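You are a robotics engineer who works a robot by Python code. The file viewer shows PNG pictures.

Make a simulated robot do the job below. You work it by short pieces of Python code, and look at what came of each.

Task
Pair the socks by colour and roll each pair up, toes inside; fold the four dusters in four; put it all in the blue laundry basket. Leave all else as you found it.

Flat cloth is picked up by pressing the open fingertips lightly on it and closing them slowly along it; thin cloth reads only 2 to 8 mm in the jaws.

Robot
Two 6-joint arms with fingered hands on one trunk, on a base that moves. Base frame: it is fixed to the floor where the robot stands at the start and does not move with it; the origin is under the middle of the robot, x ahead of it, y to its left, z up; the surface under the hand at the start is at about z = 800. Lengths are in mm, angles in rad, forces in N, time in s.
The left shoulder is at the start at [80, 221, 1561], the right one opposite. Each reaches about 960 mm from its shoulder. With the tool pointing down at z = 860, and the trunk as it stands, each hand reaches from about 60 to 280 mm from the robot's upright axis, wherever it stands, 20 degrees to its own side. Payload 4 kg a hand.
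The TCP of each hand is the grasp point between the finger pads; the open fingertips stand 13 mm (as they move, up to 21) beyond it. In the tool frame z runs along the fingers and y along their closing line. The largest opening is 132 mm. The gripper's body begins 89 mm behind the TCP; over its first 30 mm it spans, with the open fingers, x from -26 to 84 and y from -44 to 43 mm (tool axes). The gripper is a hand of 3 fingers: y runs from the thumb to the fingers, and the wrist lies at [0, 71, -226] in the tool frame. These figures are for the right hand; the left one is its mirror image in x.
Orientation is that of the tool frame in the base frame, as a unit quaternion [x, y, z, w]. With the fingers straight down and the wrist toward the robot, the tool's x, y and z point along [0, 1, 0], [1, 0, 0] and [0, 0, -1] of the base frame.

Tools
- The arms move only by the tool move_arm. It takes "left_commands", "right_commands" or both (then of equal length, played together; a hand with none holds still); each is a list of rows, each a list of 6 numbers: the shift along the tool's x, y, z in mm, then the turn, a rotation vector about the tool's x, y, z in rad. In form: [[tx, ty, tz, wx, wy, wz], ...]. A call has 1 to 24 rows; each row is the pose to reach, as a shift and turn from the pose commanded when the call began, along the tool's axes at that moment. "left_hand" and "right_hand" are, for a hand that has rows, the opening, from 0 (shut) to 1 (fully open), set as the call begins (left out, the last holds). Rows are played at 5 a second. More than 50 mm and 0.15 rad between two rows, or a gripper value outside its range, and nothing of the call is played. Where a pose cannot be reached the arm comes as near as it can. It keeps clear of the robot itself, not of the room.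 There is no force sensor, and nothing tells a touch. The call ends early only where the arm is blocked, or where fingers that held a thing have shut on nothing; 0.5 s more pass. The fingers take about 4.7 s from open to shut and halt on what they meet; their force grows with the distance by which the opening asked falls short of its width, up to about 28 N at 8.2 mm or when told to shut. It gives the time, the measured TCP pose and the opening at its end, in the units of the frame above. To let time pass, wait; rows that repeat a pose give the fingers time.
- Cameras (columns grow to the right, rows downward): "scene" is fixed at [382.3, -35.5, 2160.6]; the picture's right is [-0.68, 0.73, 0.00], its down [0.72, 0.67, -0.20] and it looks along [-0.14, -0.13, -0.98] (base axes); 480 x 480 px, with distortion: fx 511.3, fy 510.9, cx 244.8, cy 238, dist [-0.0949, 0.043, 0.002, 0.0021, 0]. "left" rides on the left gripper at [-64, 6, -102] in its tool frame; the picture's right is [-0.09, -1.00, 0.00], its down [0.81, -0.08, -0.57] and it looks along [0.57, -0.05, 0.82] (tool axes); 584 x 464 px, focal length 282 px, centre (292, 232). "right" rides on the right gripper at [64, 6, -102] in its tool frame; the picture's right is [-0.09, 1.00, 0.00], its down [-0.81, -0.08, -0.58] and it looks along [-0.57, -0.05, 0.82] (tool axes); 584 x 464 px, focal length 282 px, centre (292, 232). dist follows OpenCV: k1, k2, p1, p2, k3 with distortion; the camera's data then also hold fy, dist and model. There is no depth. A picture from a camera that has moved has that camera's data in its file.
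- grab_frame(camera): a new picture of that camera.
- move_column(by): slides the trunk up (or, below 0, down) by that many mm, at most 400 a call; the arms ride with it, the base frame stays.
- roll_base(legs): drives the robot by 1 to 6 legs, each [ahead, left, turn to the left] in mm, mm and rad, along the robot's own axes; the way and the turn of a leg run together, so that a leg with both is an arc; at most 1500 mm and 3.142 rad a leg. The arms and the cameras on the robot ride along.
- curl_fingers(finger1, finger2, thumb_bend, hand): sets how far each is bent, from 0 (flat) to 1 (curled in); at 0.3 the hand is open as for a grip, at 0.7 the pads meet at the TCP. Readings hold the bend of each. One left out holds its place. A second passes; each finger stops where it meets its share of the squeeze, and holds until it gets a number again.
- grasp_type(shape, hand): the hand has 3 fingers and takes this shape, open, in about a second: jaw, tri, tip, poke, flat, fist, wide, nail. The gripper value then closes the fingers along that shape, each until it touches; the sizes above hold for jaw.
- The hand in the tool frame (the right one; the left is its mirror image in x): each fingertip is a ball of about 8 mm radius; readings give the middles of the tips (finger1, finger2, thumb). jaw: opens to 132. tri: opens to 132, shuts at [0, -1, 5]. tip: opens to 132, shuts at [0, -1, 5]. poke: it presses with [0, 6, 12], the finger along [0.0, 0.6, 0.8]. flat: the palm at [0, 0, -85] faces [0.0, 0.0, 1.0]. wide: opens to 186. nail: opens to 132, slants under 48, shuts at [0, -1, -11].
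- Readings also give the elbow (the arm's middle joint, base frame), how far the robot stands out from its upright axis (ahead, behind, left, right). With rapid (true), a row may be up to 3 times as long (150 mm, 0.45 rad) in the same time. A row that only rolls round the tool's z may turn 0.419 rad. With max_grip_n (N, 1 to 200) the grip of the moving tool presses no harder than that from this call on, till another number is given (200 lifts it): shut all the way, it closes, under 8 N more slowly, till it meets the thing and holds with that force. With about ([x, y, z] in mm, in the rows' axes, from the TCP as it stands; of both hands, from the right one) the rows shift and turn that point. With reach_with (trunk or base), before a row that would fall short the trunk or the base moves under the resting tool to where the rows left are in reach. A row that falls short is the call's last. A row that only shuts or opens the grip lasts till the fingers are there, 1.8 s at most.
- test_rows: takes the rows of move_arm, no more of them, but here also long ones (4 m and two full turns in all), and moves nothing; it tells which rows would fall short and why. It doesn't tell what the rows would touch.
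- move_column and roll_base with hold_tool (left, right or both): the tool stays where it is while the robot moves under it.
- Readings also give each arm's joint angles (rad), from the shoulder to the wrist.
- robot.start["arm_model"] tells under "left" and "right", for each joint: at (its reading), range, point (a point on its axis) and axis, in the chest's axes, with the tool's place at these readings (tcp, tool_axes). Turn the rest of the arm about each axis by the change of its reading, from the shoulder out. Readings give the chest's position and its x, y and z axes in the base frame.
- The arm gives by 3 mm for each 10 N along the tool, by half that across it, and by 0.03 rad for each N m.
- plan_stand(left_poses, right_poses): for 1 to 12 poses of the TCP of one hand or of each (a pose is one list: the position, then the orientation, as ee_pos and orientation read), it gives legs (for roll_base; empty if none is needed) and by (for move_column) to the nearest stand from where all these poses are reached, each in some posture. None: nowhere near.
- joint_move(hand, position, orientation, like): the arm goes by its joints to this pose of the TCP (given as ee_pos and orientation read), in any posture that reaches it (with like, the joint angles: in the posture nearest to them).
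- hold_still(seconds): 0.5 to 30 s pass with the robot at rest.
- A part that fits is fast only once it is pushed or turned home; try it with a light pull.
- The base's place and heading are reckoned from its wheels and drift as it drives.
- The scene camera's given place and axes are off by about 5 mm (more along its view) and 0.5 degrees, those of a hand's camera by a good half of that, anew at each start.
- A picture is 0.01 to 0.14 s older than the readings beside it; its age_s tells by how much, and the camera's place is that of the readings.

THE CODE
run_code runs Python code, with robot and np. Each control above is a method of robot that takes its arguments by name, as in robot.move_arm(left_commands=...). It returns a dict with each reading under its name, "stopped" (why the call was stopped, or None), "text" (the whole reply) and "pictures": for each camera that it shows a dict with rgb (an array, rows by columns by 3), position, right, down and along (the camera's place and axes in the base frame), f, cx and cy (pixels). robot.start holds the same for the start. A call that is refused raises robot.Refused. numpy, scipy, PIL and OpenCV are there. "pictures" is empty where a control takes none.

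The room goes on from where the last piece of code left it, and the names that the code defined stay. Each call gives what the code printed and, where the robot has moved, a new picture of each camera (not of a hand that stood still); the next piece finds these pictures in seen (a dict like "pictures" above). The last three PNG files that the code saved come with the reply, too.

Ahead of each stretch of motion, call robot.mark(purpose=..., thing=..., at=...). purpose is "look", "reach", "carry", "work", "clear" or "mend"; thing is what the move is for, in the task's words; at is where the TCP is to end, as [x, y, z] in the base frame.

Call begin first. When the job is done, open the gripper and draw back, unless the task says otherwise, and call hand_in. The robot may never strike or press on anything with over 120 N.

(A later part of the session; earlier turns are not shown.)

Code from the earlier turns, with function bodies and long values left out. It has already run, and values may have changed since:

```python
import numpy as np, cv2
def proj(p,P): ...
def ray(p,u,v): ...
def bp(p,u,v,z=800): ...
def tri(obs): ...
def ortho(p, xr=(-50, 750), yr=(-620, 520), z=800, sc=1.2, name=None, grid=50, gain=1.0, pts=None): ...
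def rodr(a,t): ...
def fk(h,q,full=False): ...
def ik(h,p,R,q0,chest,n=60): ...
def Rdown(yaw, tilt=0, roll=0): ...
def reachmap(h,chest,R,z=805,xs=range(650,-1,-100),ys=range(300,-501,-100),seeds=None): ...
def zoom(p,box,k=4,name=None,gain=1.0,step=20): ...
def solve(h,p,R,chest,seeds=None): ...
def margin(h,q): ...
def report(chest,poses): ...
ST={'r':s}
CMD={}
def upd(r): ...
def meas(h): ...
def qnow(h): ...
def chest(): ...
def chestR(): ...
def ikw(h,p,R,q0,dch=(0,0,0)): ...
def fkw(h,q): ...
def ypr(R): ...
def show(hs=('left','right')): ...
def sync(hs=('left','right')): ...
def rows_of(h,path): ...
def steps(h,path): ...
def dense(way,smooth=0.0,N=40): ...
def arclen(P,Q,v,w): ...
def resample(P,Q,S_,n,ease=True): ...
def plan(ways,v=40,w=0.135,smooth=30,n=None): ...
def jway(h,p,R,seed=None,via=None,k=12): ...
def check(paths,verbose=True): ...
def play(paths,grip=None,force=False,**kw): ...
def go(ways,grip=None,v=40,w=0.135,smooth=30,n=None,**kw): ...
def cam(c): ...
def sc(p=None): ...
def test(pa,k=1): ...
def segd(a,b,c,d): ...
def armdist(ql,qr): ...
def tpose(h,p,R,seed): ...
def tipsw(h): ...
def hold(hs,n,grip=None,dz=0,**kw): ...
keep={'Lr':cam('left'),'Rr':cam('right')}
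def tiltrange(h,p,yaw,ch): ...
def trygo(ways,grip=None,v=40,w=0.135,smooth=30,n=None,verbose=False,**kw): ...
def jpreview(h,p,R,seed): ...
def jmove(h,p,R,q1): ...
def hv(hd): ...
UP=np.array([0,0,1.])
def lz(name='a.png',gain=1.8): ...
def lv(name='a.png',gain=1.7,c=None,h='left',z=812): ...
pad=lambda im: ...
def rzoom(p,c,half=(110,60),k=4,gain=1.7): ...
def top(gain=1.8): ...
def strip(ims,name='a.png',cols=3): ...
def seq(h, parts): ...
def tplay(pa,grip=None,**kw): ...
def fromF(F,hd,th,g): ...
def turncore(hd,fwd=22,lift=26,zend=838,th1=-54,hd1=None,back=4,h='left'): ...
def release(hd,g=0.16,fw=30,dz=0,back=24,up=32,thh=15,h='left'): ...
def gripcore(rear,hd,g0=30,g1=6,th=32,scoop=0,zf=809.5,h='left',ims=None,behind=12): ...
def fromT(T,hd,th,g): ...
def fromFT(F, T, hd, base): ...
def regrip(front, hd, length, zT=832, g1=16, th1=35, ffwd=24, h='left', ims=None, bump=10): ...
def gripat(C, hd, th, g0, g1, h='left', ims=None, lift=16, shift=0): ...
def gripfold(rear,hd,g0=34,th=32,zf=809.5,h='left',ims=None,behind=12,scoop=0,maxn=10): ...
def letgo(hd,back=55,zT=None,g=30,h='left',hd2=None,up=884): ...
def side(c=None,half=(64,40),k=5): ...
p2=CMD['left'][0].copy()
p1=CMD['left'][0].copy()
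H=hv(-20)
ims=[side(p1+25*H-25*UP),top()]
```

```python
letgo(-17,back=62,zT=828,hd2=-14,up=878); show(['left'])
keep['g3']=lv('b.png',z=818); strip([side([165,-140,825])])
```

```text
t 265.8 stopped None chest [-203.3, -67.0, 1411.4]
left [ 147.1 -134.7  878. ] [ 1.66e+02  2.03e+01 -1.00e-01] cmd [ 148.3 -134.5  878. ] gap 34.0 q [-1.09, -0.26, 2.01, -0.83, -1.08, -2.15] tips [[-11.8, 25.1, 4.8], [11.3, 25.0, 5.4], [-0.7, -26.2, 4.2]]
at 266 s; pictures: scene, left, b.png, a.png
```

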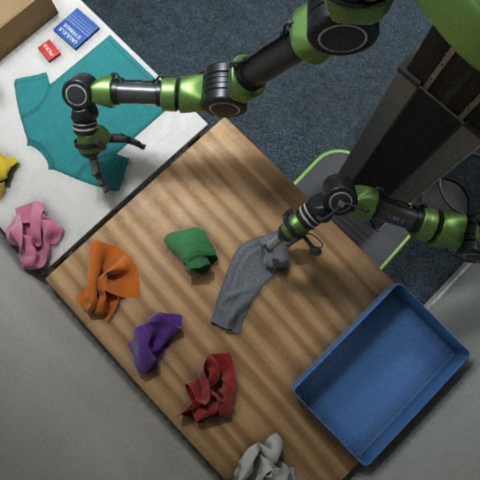

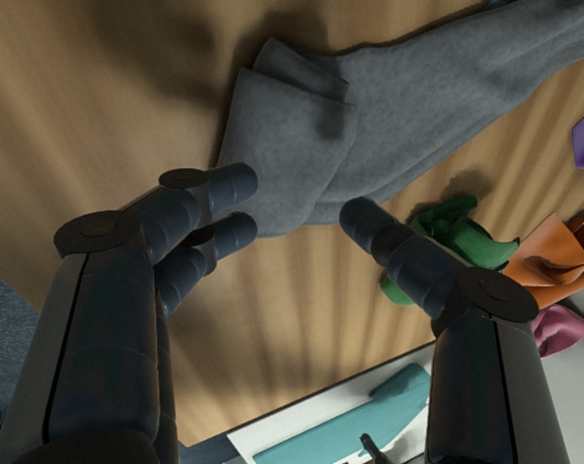

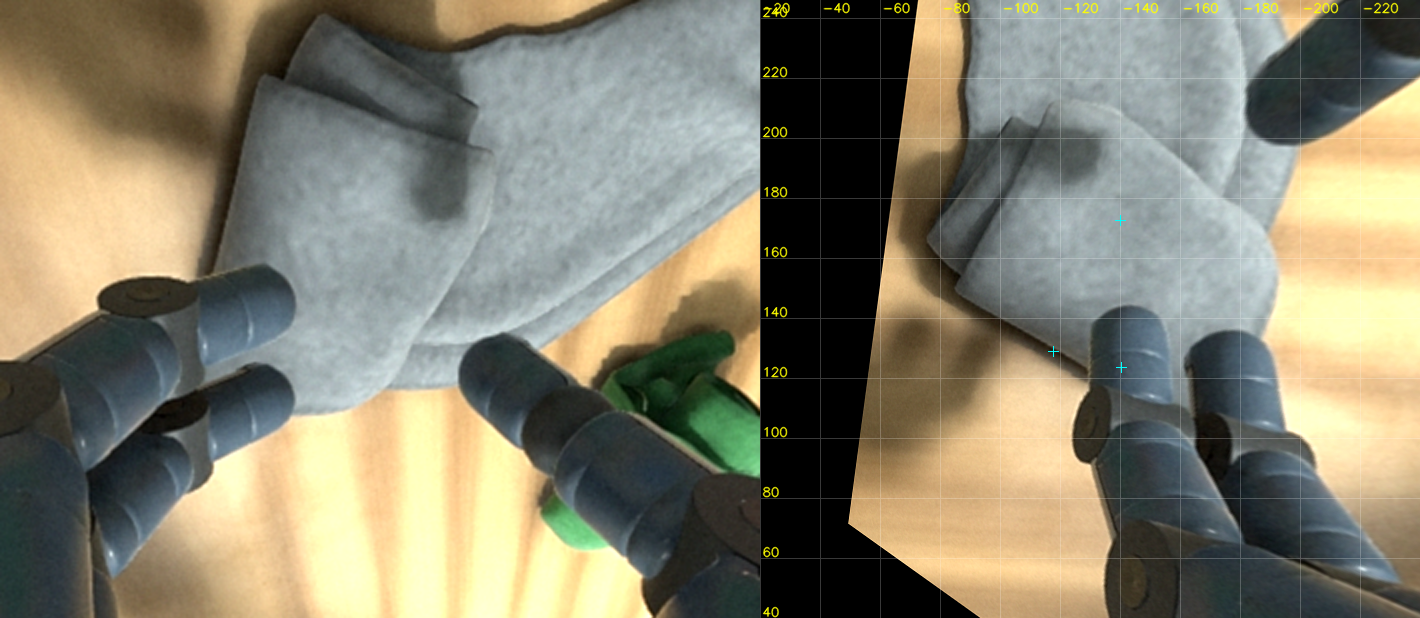

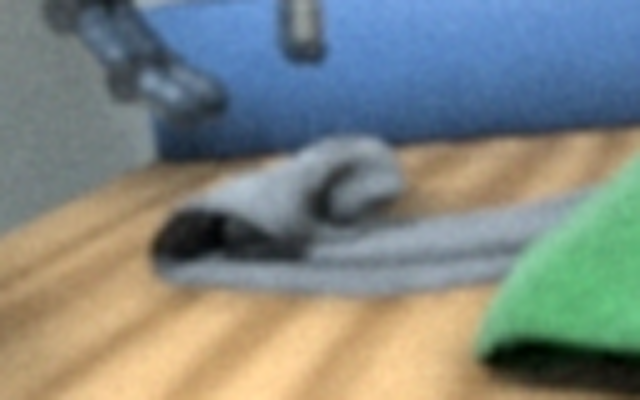

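```python
def stroke(P,hds,zs,th=50,h='left',app=True,v=12,ims=None):
    # P: fingertip points (x,y) along the stroke
    W=[fromF([p[0],p[1],z],hd,th,0) for p,hd,z in zip(P,hds,zs)]
    pc=CMD[h][0]
    pre=(W[0][0]+UP*20-3*hv(hds[0]),W[0][1])
    if not trygo({h:[pre,W[0]]},grip={h:0},v=16,w=0.148,smooth=10): return False
    if ims is not None: ims+=[side()]
    ok=trygo({h:W[1:]},v=v,w=0.1,smooth=10)
    if ims is not None: ims+=[side(meas(h)[0]-30*hv(hds[-1]))]
    return ok
ims=[]
if stroke([(176,-141),(205,-150),(235,-153)],[-22,-16,-10],[835,836,838],ims=ims):
    show(['left']); ims+=[top()]; strip(ims)
```

```text
t 269.6 stopped None chest [-203.3, -67.0, 1411.4]
left [ 235.  -153.5  847.5] [170.1  50.    0. ] cmd [ 236.3 -153.2  847.3] gap 0.0 q [-1.08, -0.17, 1.56, -1.71, -0.92, -1.35] tips [[-11.7, 4.2, 6.5], [12.3, 4.1, 5.7], [-0.3, -2.1, 3.5]]
at 270 s; pictures: scene, left, a.png
```

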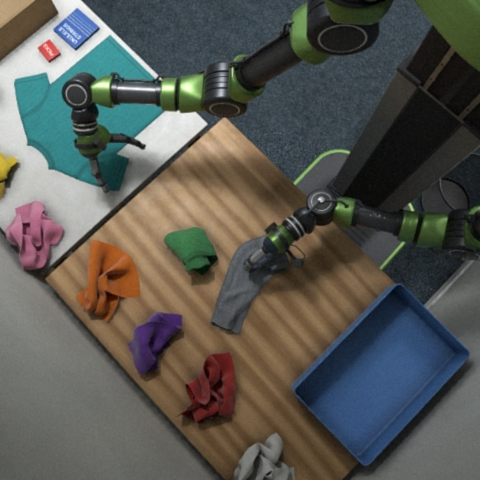

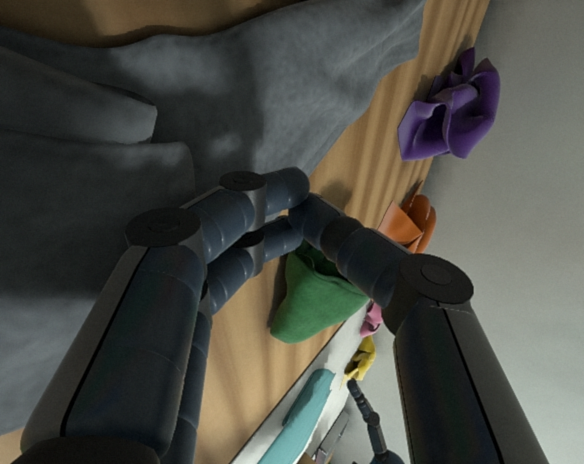

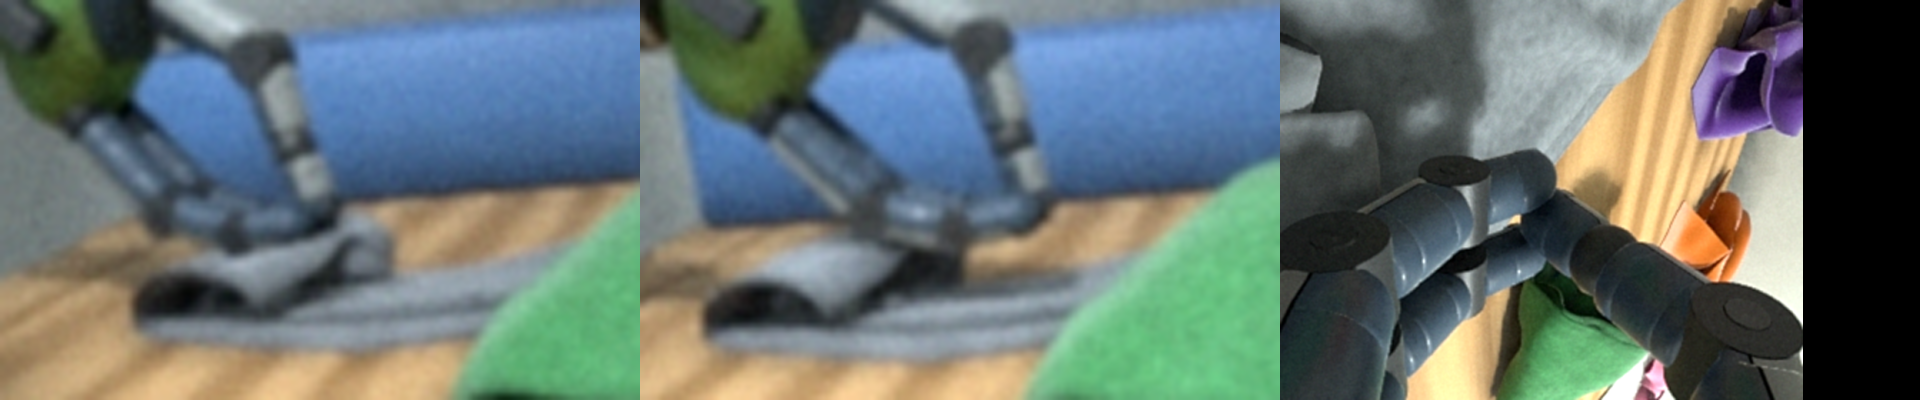

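```python
p2=CMD['left'][0].copy();H=hv(-18)
trygo({'left':[(p2+20*UP-5*H,Rdown(168,44)),(p2+26*UP-50*H,Rdown(162,32)),(p2+18*UP-88*H,Rdown(158,26))]},grip={'left':38/132},v=22,w=0.148,smooth=16); show(['left'])
keep['g4']=lv('b.png',z=818); strip([side([165,-140,825])])
```

```text
t 272.4 stopped None chest [-203.5, -66.7, 1411.4]
left [ 151.2 -126.6  865.3] [1.581e+02 2.630e+01 1.000e-01] cmd [ 152.6 -126.   865.3] gap 37.8 q [-1.06, -0.35, 2.0, -0.9, -0.83, -2.13] tips [[-11.7, 27.0, 4.9], [11.7, 26.5, 5.1], [0.3, -27.4, 3.9]]
at 272 s; pictures: scene, left, b.png, a.png
```

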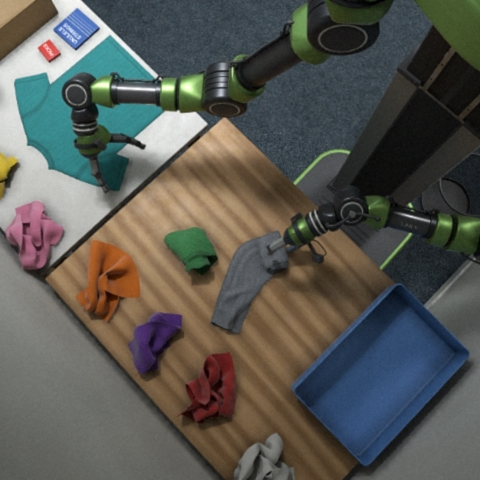

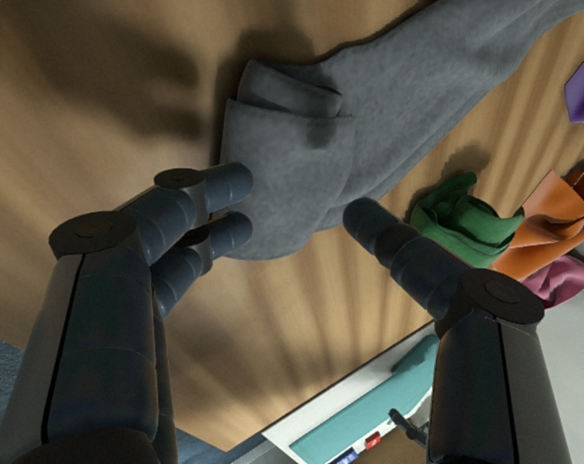

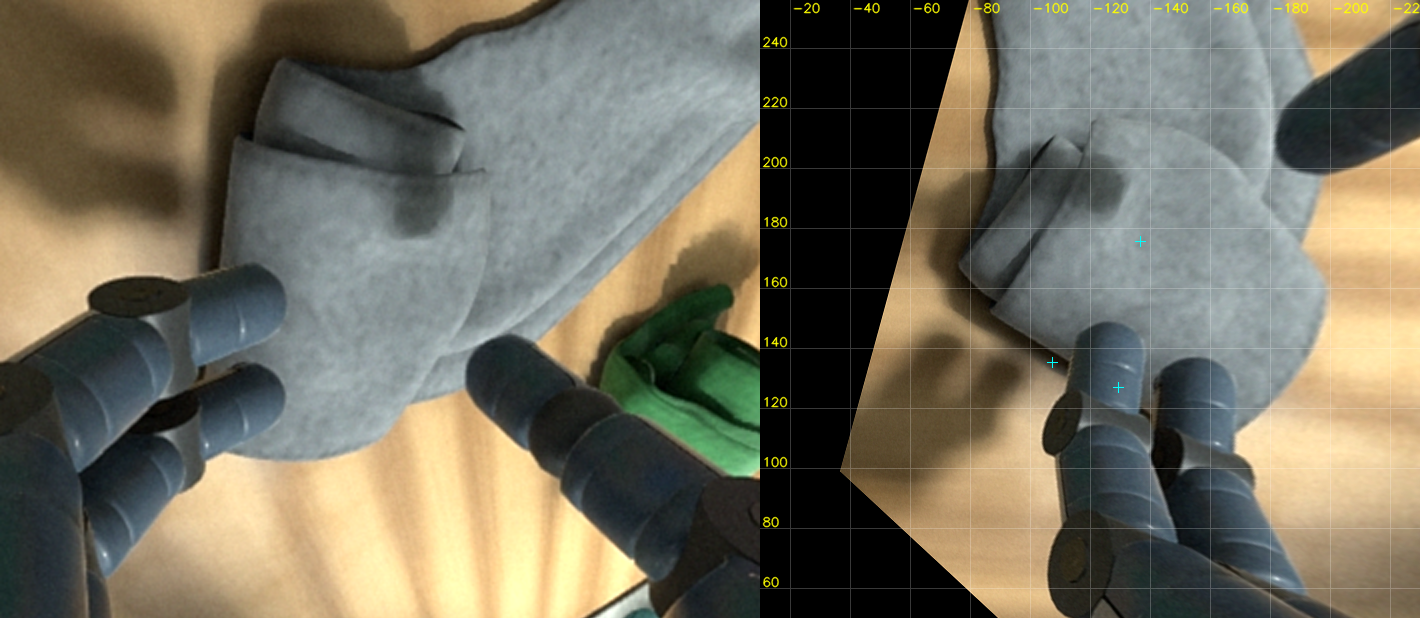

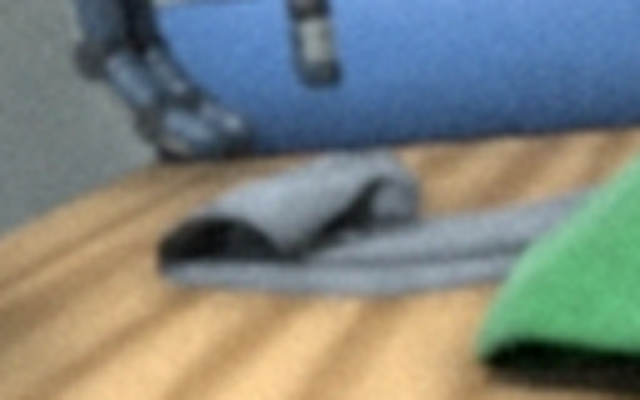

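```python
def flip(end,hd0,hd1,apex=50,zend=845,th1=-58,h='left',ims=None):
    p1=CMD[h][0].copy();t0=ypr(CMD[h][1])[1];e=np.r_[end,0.];L=np.linalg.norm(e[:2]-p1[:2]);b=np.r_[p1[:2],0]
    c=b+hv(hd0)*L*0.45  # curve along the bend
    bez=lambda f:(1-f)**2*b+2*f*(1-f)*c+f*f*e
    za=p1[2]+apex
    W=[(bez(f)+UP*z,Rdown(hd0+(hd1-hd0)*k+180,t)) for f,z,k,t in ((0.05,p1[2]+0.45*apex,0.1,t0-16),(0.22,p1[2]+0.85*apex,0.35,t0-38),(0.5,za,0.7,-32),(0.72,za-0.25*(za-zend),0.9,-48),(0.88,za-0.58*(za-zend),1,th1+2),(1,zend,1,th1))]
    ok=trygo({h:W},v=15,w=0.148,smooth=12)
    if ims is not None: ims+=[side(np.r_[end,830]-25*hv(hd1)),top()]
    return ok
ims=[]
if gripfold([131,-125],-28,g0=42,th=32,scoop=3):
    show(['left']); ims+=[top()]
    flip([230,-141],-24,-1,apex=48,ims=ims); show(['left']); strip(ims)
```

```text
t 275.6 stopped None chest [-203.7, -66.5, 1411.4]
left [ 136.8 -128.8  819.3] [152.1  32.2   0.3] cmd [ 138.4 -128.9  818.8] gap 0.0 q [-1.09, -0.4, 1.85, -1.2, -0.62, -1.8] tips [[-12.2, 6.7, 7.5], [12.4, 7.2, 6.5], [-0.2, -16.6, 5.6]]
t 279.2 stopped None chest [-202.0, -67.6, 1411.4]
left [ 229.2 -141.5  845.2] [178.9 -57.9  -0. ] cmd [ 230. -141.  845.] gap 0.0 q [-0.53, 0.66, 0.68, 0.15, -1.62, -2.64] tips [[-11.9, 5.4, 6.6], [12.0, 5.7, 6.1], [0.2, -13.5, 3.8]]
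at 279 s; pictures: scene, left, a.png
```

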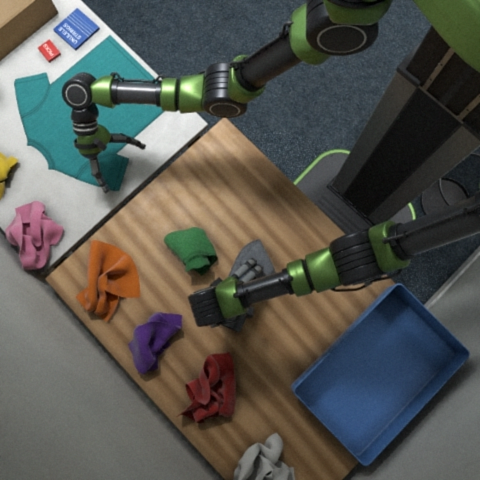

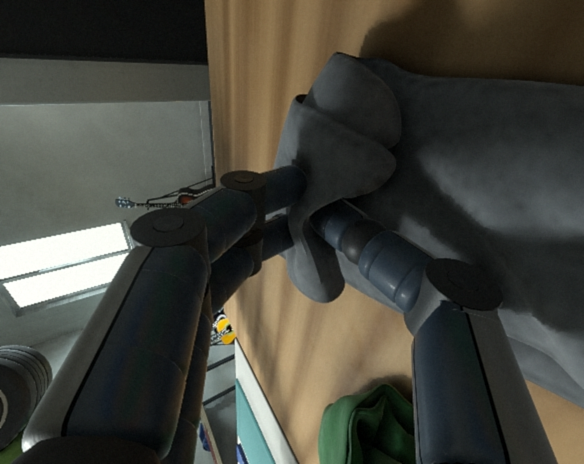

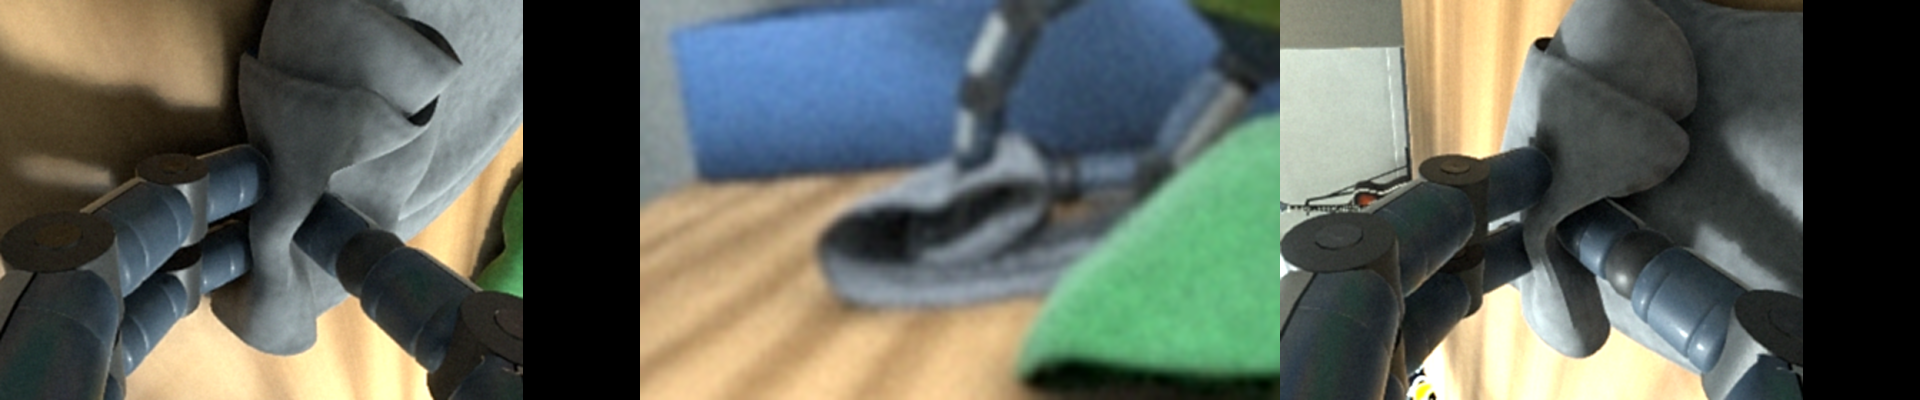

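```python
letgo(-1,back=58,zT=829,hd2=-3,up=882); show(['left'])
keep['g5']=lv('b.png',z=820); strip([side([200,-140,825]),ortho(sc(),xr=(130,420),yr=(-260,0),z=815,sc=1.38,gain=1.3)])
```

```text
t 286.8 stopped None chest [-203.2, -67.2, 1411.4]
left [ 186.4 -141.1  882. ] [176.9  20.1   0. ] cmd [ 187.9 -141.   882. ] gap 36.0 q [-1.04, -0.13, 1.92, -0.89, -1.2, -2.07] tips [[-11.4, 24.6, 5.5], [12.1, 25.3, 4.9], [0.3, -26.9, 3.9]]
at 287 s; pictures: scene, left, b.png, a.png
```

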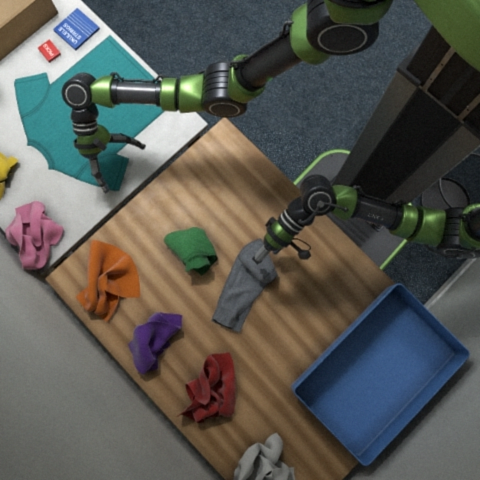

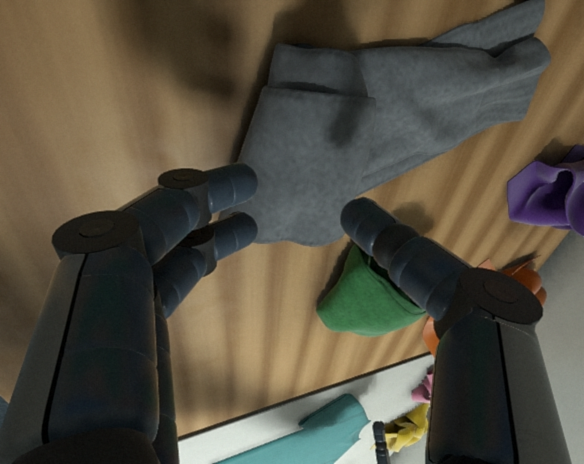

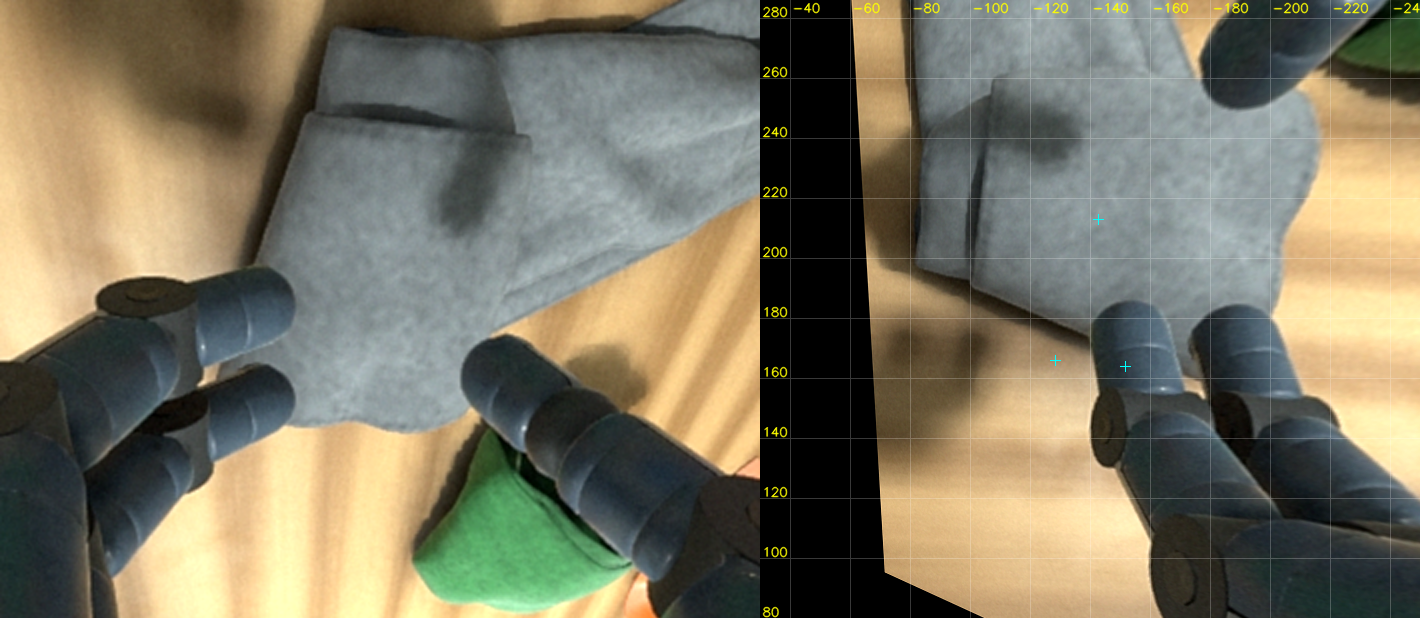

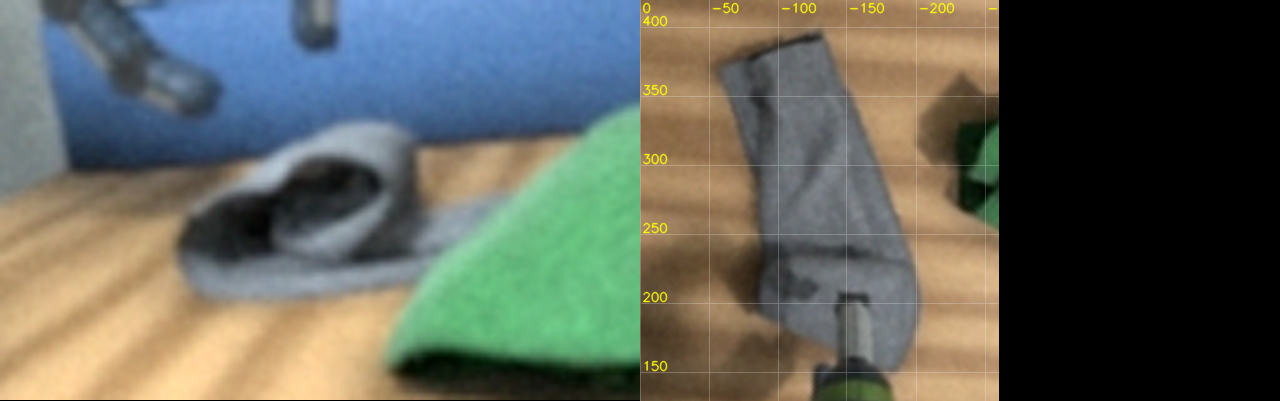

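```python
r=upd(robot.roll_base(legs=[[85,0,0]],hold_tool='left')); sync(); print([l for l in r['text'].split('\n') if l.startswith(('robot','cut','stop'))])
ims=[]
if gripfold([176,-140],-14,g0=46,th=33,scoop=4):
    show(['left']); ims+=[top()]
    flip([280,-127],0,13,apex=50,zend=847,ims=ims); show(['left']); strip(ims)
```

```text
['robot x, y, heading: [-119.1, -65.1, -0.005]']
t 293.4 stopped None chest [-117.7, -66.6, 1411.4]
left [ 184.3 -142.6  819.8] [166.   32.9   0.2] cmd [ 185.  -142.2  818.9] gap 5.8 q [-1.39, -0.31, 1.78, -1.29, -1.14, -1.59] tips [[-11.8, 9.7, 5.7], [11.4, 7.3, 5.9], [-0.5, -19.1, 4.5]]
t 297.0 stopped None chest [-116.2, -67.2, 1411.4]
left [ 279.8 -127.2  847.2] [-167.3  -57.9    0.2] cmd [ 280. -127.  847.] gap 3.0 q [-0.48, 0.42, 1.1, 0.21, -1.75, -2.42] tips [[-11.8, 4.7, 6.3], [11.7, 3.8, 6.3], [-0.8, -16.4, 4.8]]
at 297 s; pictures: scene, right, left, a.png
```

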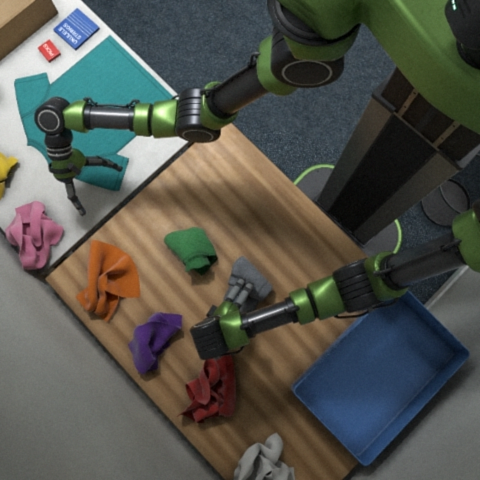

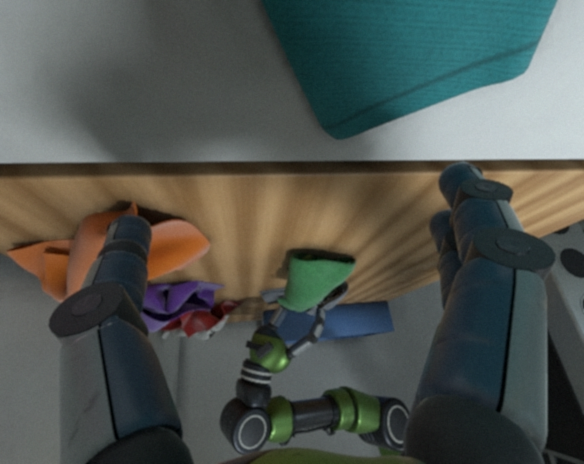

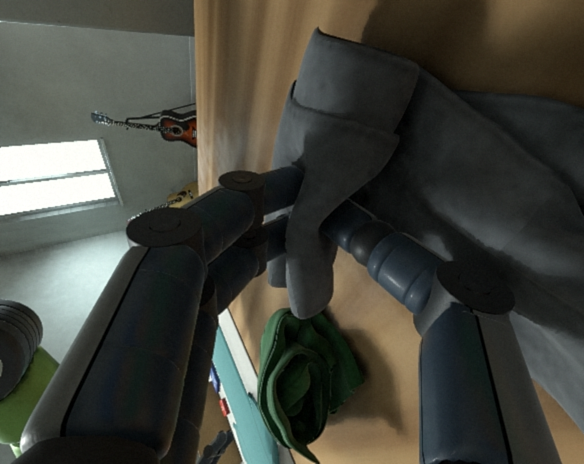

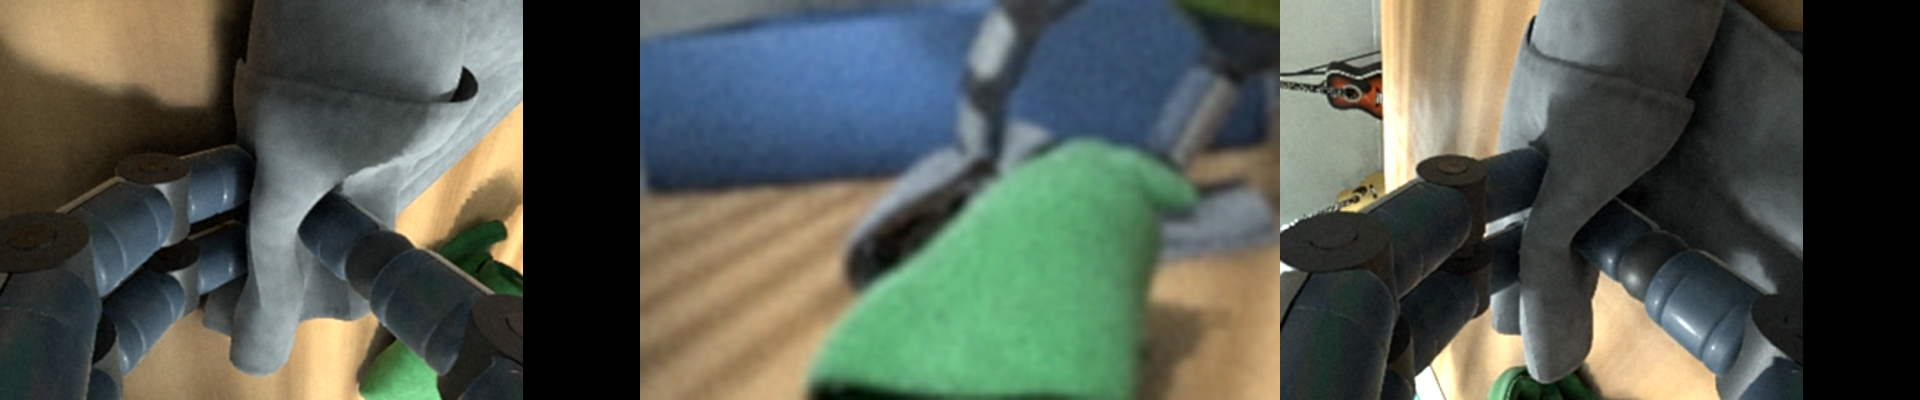

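```python
letgo(13,back=58,zT=830,hd2=12,up=886); show(['left'])
keep['g6']=lv('b.png',z=822); strip([ortho(sc(),xr=(130,420),yr=(-260,0),z=815,sc=1.8,gain=1.3)])
```

```text
t 301.1 stopped None chest [-117.1, -67.1, 1411.4]
left [ 240.1 -135.9  885.9] [-1.68e+02  2.00e+01  1.00e-01] cmd [ 240.1 -135.6  886. ] gap 34.0 q [-1.16, -0.09, 1.88, -1.02, -1.52, -1.86] tips [[-11.9, 25.3, 4.8], [12.2, 24.6, 4.5], [-0.3, -26.4, 3.0]]
at 301 s; pictures: scene, left, b.png, a.png
```

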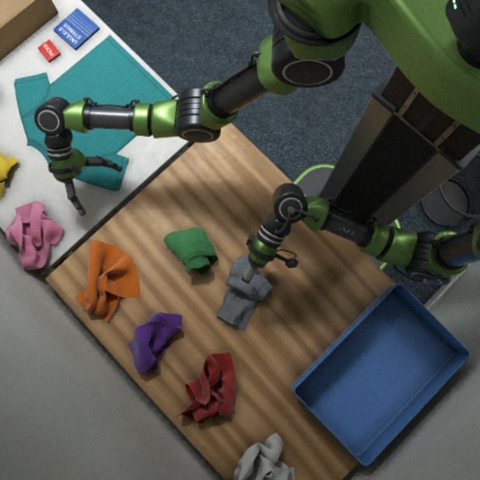

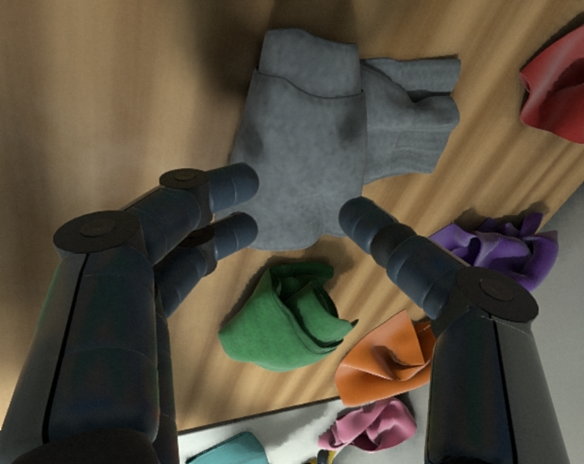

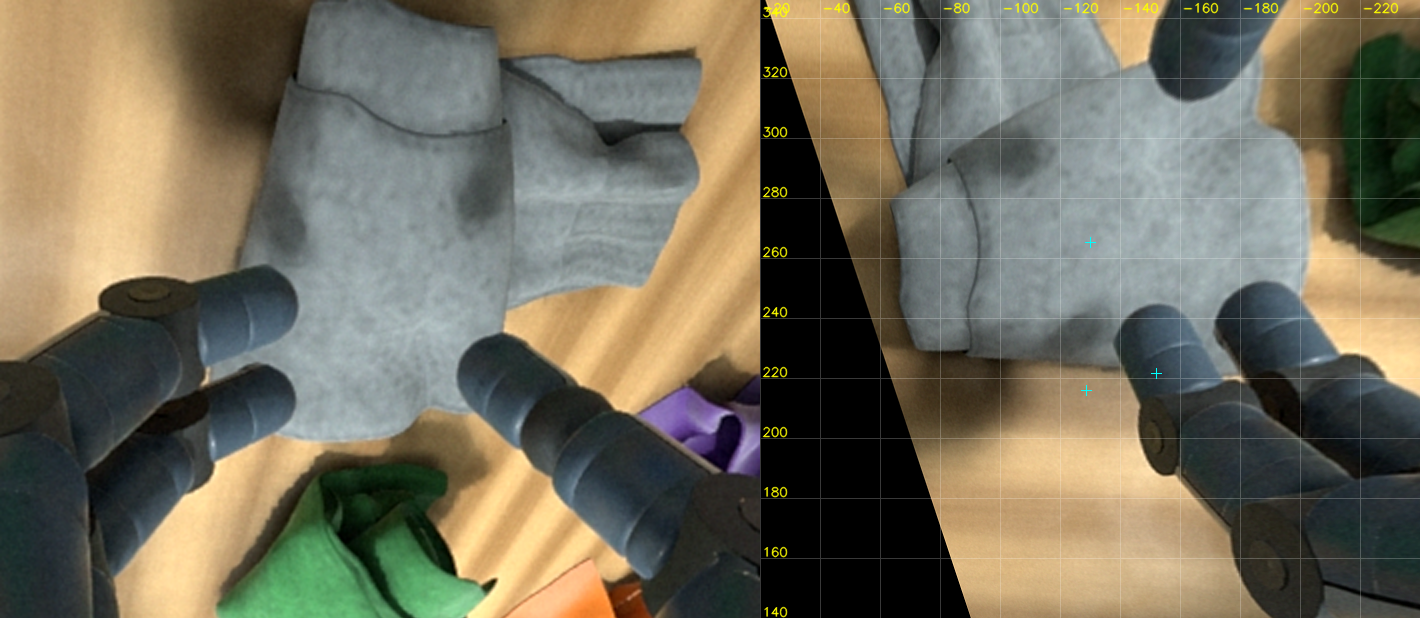

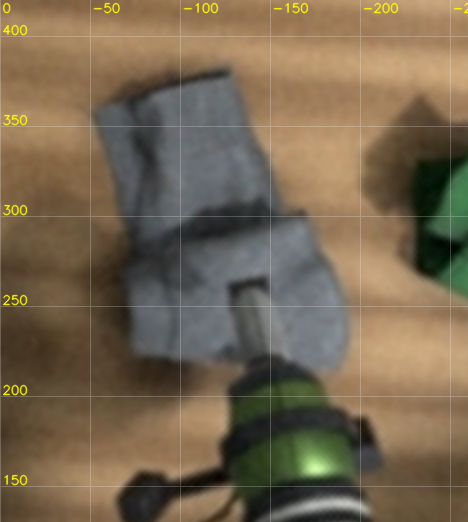

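```python
ims=[]
if gripfold([225,-124],2,g0=50,th=33,scoop=4):
    show(['left']); ims+=[top()]
    if flip([340,-104],8,15,apex=54,zend=849,ims=ims):
        letgo(15,back=42,zT=830,hd2=15,up=892); show(['left'])
        keep['g7']=lv('b.png',z=824); ims+=[ortho(sc(),xr=(170,440),yr=(-240,20),z=815,sc=1.5,gain=1.3)]
    strip(ims,cols=2)
```

```text
t 305.2 stopped None chest [-117.9, -66.8, 1411.4]
left [ 233.7 -124.3  820.6] [-1.781e+02  3.310e+01 -1.000e-01] cmd [ 234.2 -123.7  818.9] gap 4.5 q [-1.26, -0.21, 1.7, -1.29, -1.29, -1.57] tips [[-12.7, 8.8, 5.8], [11.3, 7.6, 7.0], [-0.7, -20.5, 6.2]]
t 312.5 stopped None chest [-116.9, -67.0, 1411.4]
left [ 316.7 -109.9  892.2] [-165.1   20.    -0. ] cmd [ 316.3 -110.   892. ] gap 35.5 q [-0.95, -0.03, 1.84, -0.97, -1.39, -1.96] tips [[-11.6, 24.4, 5.0], [12.4, 25.0, 4.9], [-0.1, -26.1, 4.3]]
at 312 s; pictures: scene, left, b.png, a.png
```

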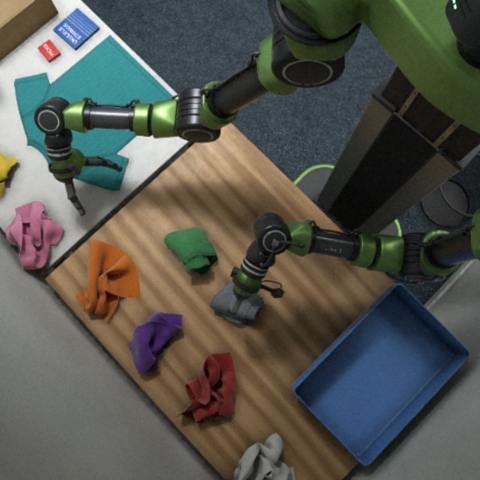

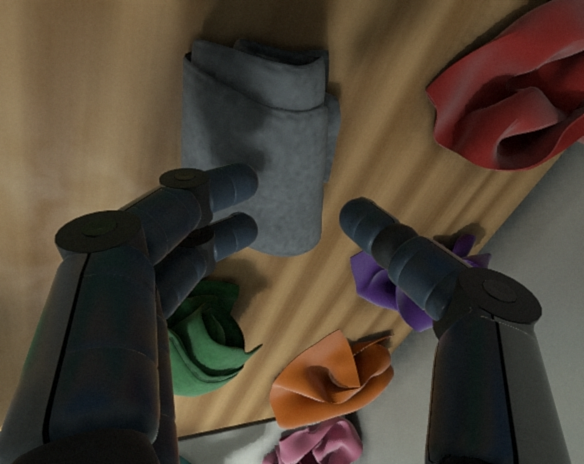

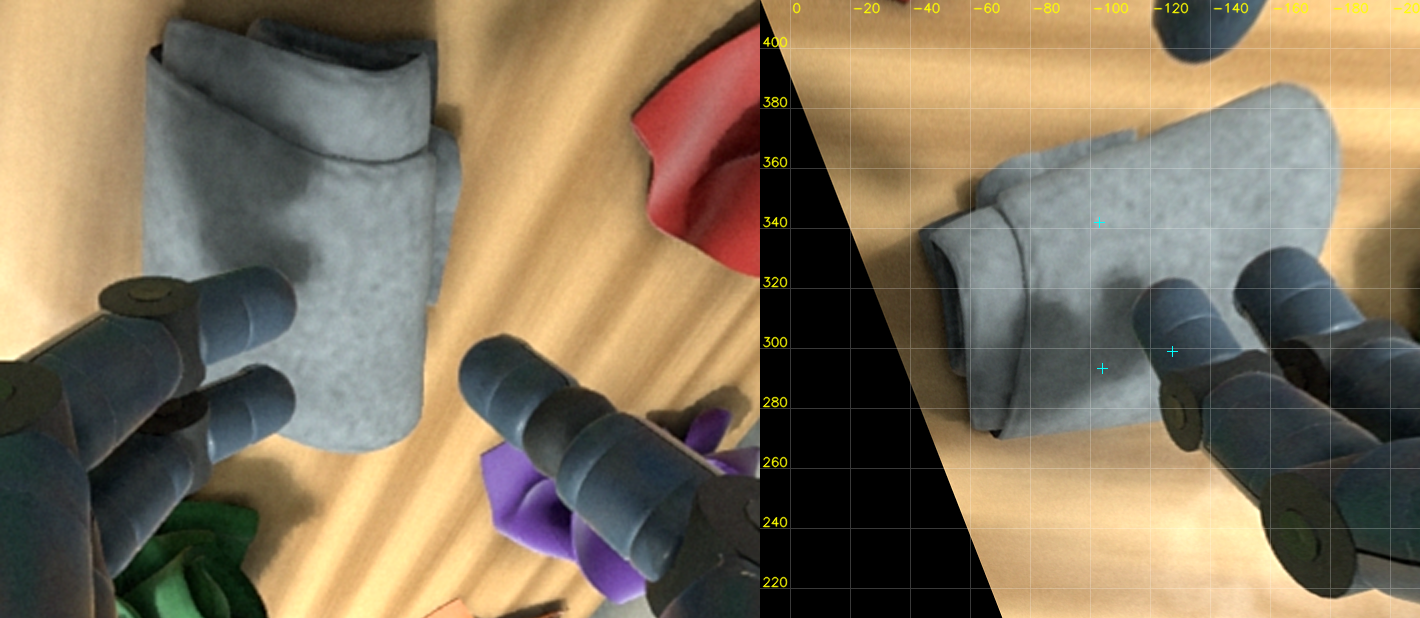

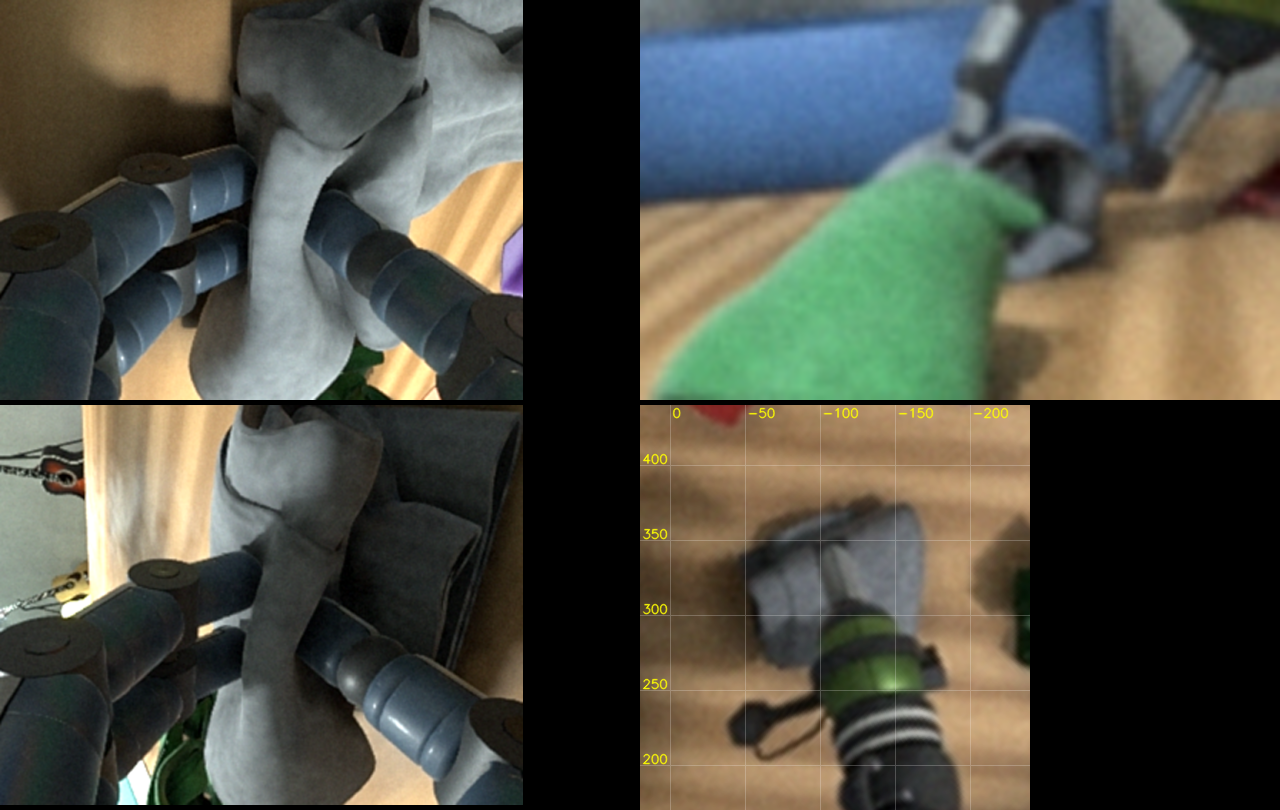

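```python
robot.mark(purpose='reach',thing='grey sock roll',at=[322,-103,815])
R0=Rdown(194,0);p0=np.array([322,-103,815.])
pa=seq('left',[('rows',[([318,-108,893],Rdown(195,13)),([320,-106,893],Rdown(194,6)),([322,-104,891],R0),([322,-103,888],R0),([322,-103,884],R0),([322,-103,878],R0),([322,-103,871],R0),([322,-103,862],R0),([322,-103,851],R0),([322,-103,839],R0),([322,-103,827],R0),([322,-103,819],R0),(p0,R0)])])
tplay({'left':pa},{'left':100/132}); show(['left']); ims=[side([325,-103,835]),top()]
play({'left':[(p0+UP*z,R0) for z in np.linspace(0,0.5,12)]},{'left':26/132}); show(['left']); ims+=[top()]
robot.mark(purpose='carry',thing='grey sock roll',at=[115,228,822])
trygo({'left':[(p0+[0,0,30],R0),(p0+[0,25,130],Rdown(205,5))]},v=25); show(['left']); ims+=[side([325,-80,925]),top()]
strip(ims)
```

```text
t 315.5 stopped None chest [-116.7, -67.1, 1411.4]
left [ 322.4 -103.2  814.9] [-1.662e+02  1.000e-01 -1.000e-01] cmd [ 322. -103.  815.] gap 99.0 q [-0.75, 0.05, 1.64, -0.6, -1.31, -2.1] tips [[-11.6, 57.5, 5.1], [12.0, 58.1, 5.4], [0.0, -59.1, 3.8]]
t 319.4 stopped None chest [-116.8, -67.1, 1411.4]
left [ 322.3 -103.2  815.2] [-1.662e+02  1.000e-01 -1.000e-01] cmd [ 322.  -103.   815.5] gap 19.2 q [-0.75, 0.05, 1.64, -0.6, -1.31, -2.1] tips [[-11.5, 18.6, 5.5], [11.7, 19.0, 6.2], [-0.4, -17.6, 4.1]]
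t 321.4 stopped None chest [-116.6, -67.1, 1411.4]
left [321.6 -78.3 945.1] [-155.1    4.9   -0.2] cmd [322. -78. 945.] gap 19.0 q [-0.77, 0.08, 1.98, -0.73, -1.68, -2.15] tips [[-11.5, 18.6, 5.5], [11.7, 19.0, 6.2], [-0.4, -17.6, 4.1]]
at 321 s; pictures: scene, left, a.png
```

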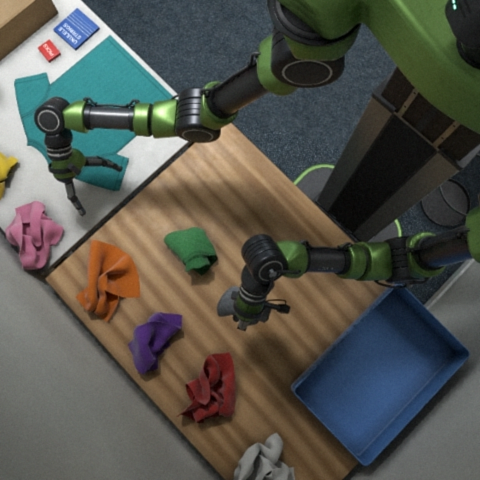

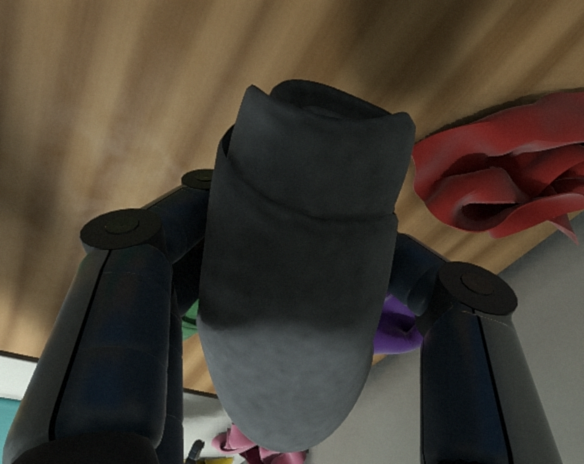

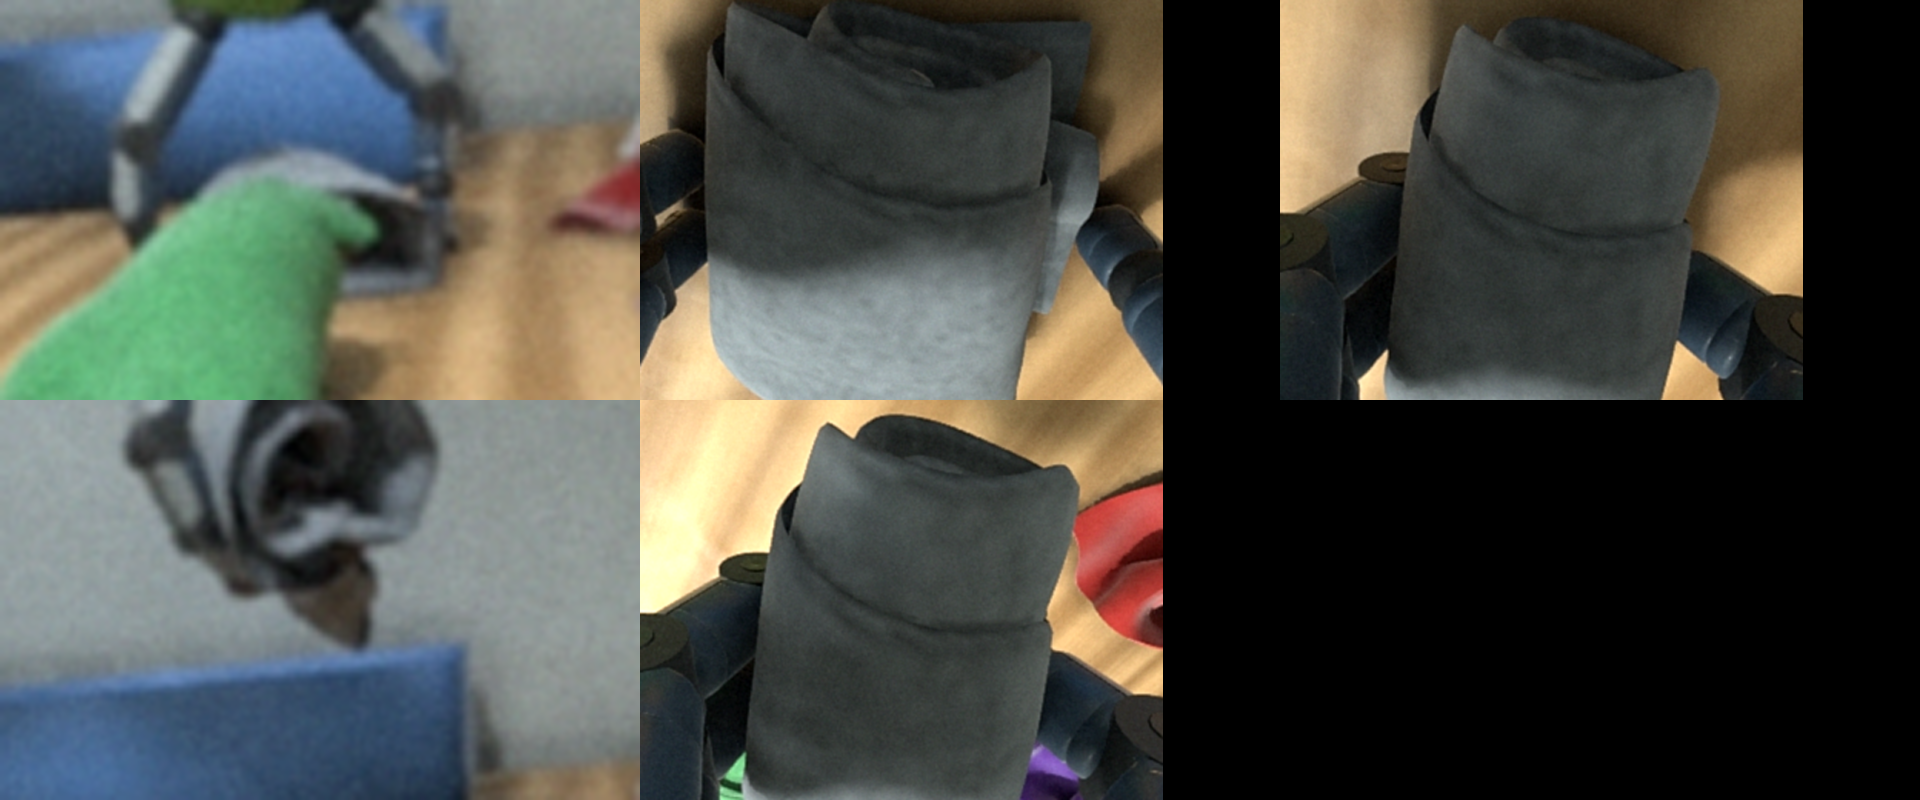

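```python
upd(robot.roll_base(legs=[[-85,0,0]])); sync(); print(ST['r']['robot x, y, heading'])
robot.mark(purpose='carry',thing='grey sock roll',at=[118,308,822])
ok=trygo({'left':[([225,60,965],Rdown(228,0)),([150,240,962],Rdown(258,-5)),([125,308,940],Rdown(267,-4))]},v=40,smooth=60,verbose=True); show(['left'])
ortho(sc(),xr=(-30,430),yr=(80,450),z=897,sc=1.6,gain=1.3,name='a.png',pts=tipsw('left'));
p=cam('left'); print(proj(p,[[20,148,897],[42,392,897],[395,133,897],[399,368,897]]).round())
```

```text
[-210.0, -67.2, -0.003]
left n 12 err 0.0@7 margin 0.13 dq 0.13 step 37 0.110 zmin 940 wrist xmax 174 ymax 253 zmin 1168 qend [0.37, -0.24, 2.31, -0.58, -1.75, -2.19]
t 327.8 stopped None chest [-203.5, -65.1, 1411.4]
left [125.8 307.5 940. ] [-93.   -4.    0.1] cmd [125. 308. 940.] gap 19.0 q [0.38, -0.24, 2.32, -0.57, -1.75, -2.2] tips [[-11.7, 16.7, 5.2], [11.1, 18.0, 6.5], [-0.4, -17.6, 4.1]]
[[-130. -121.]
 [ 530.  -13.]
 [ 130.  391.]
 [ 339.  412.]]
at 328 s; pictures: scene, right, left, a.png
```

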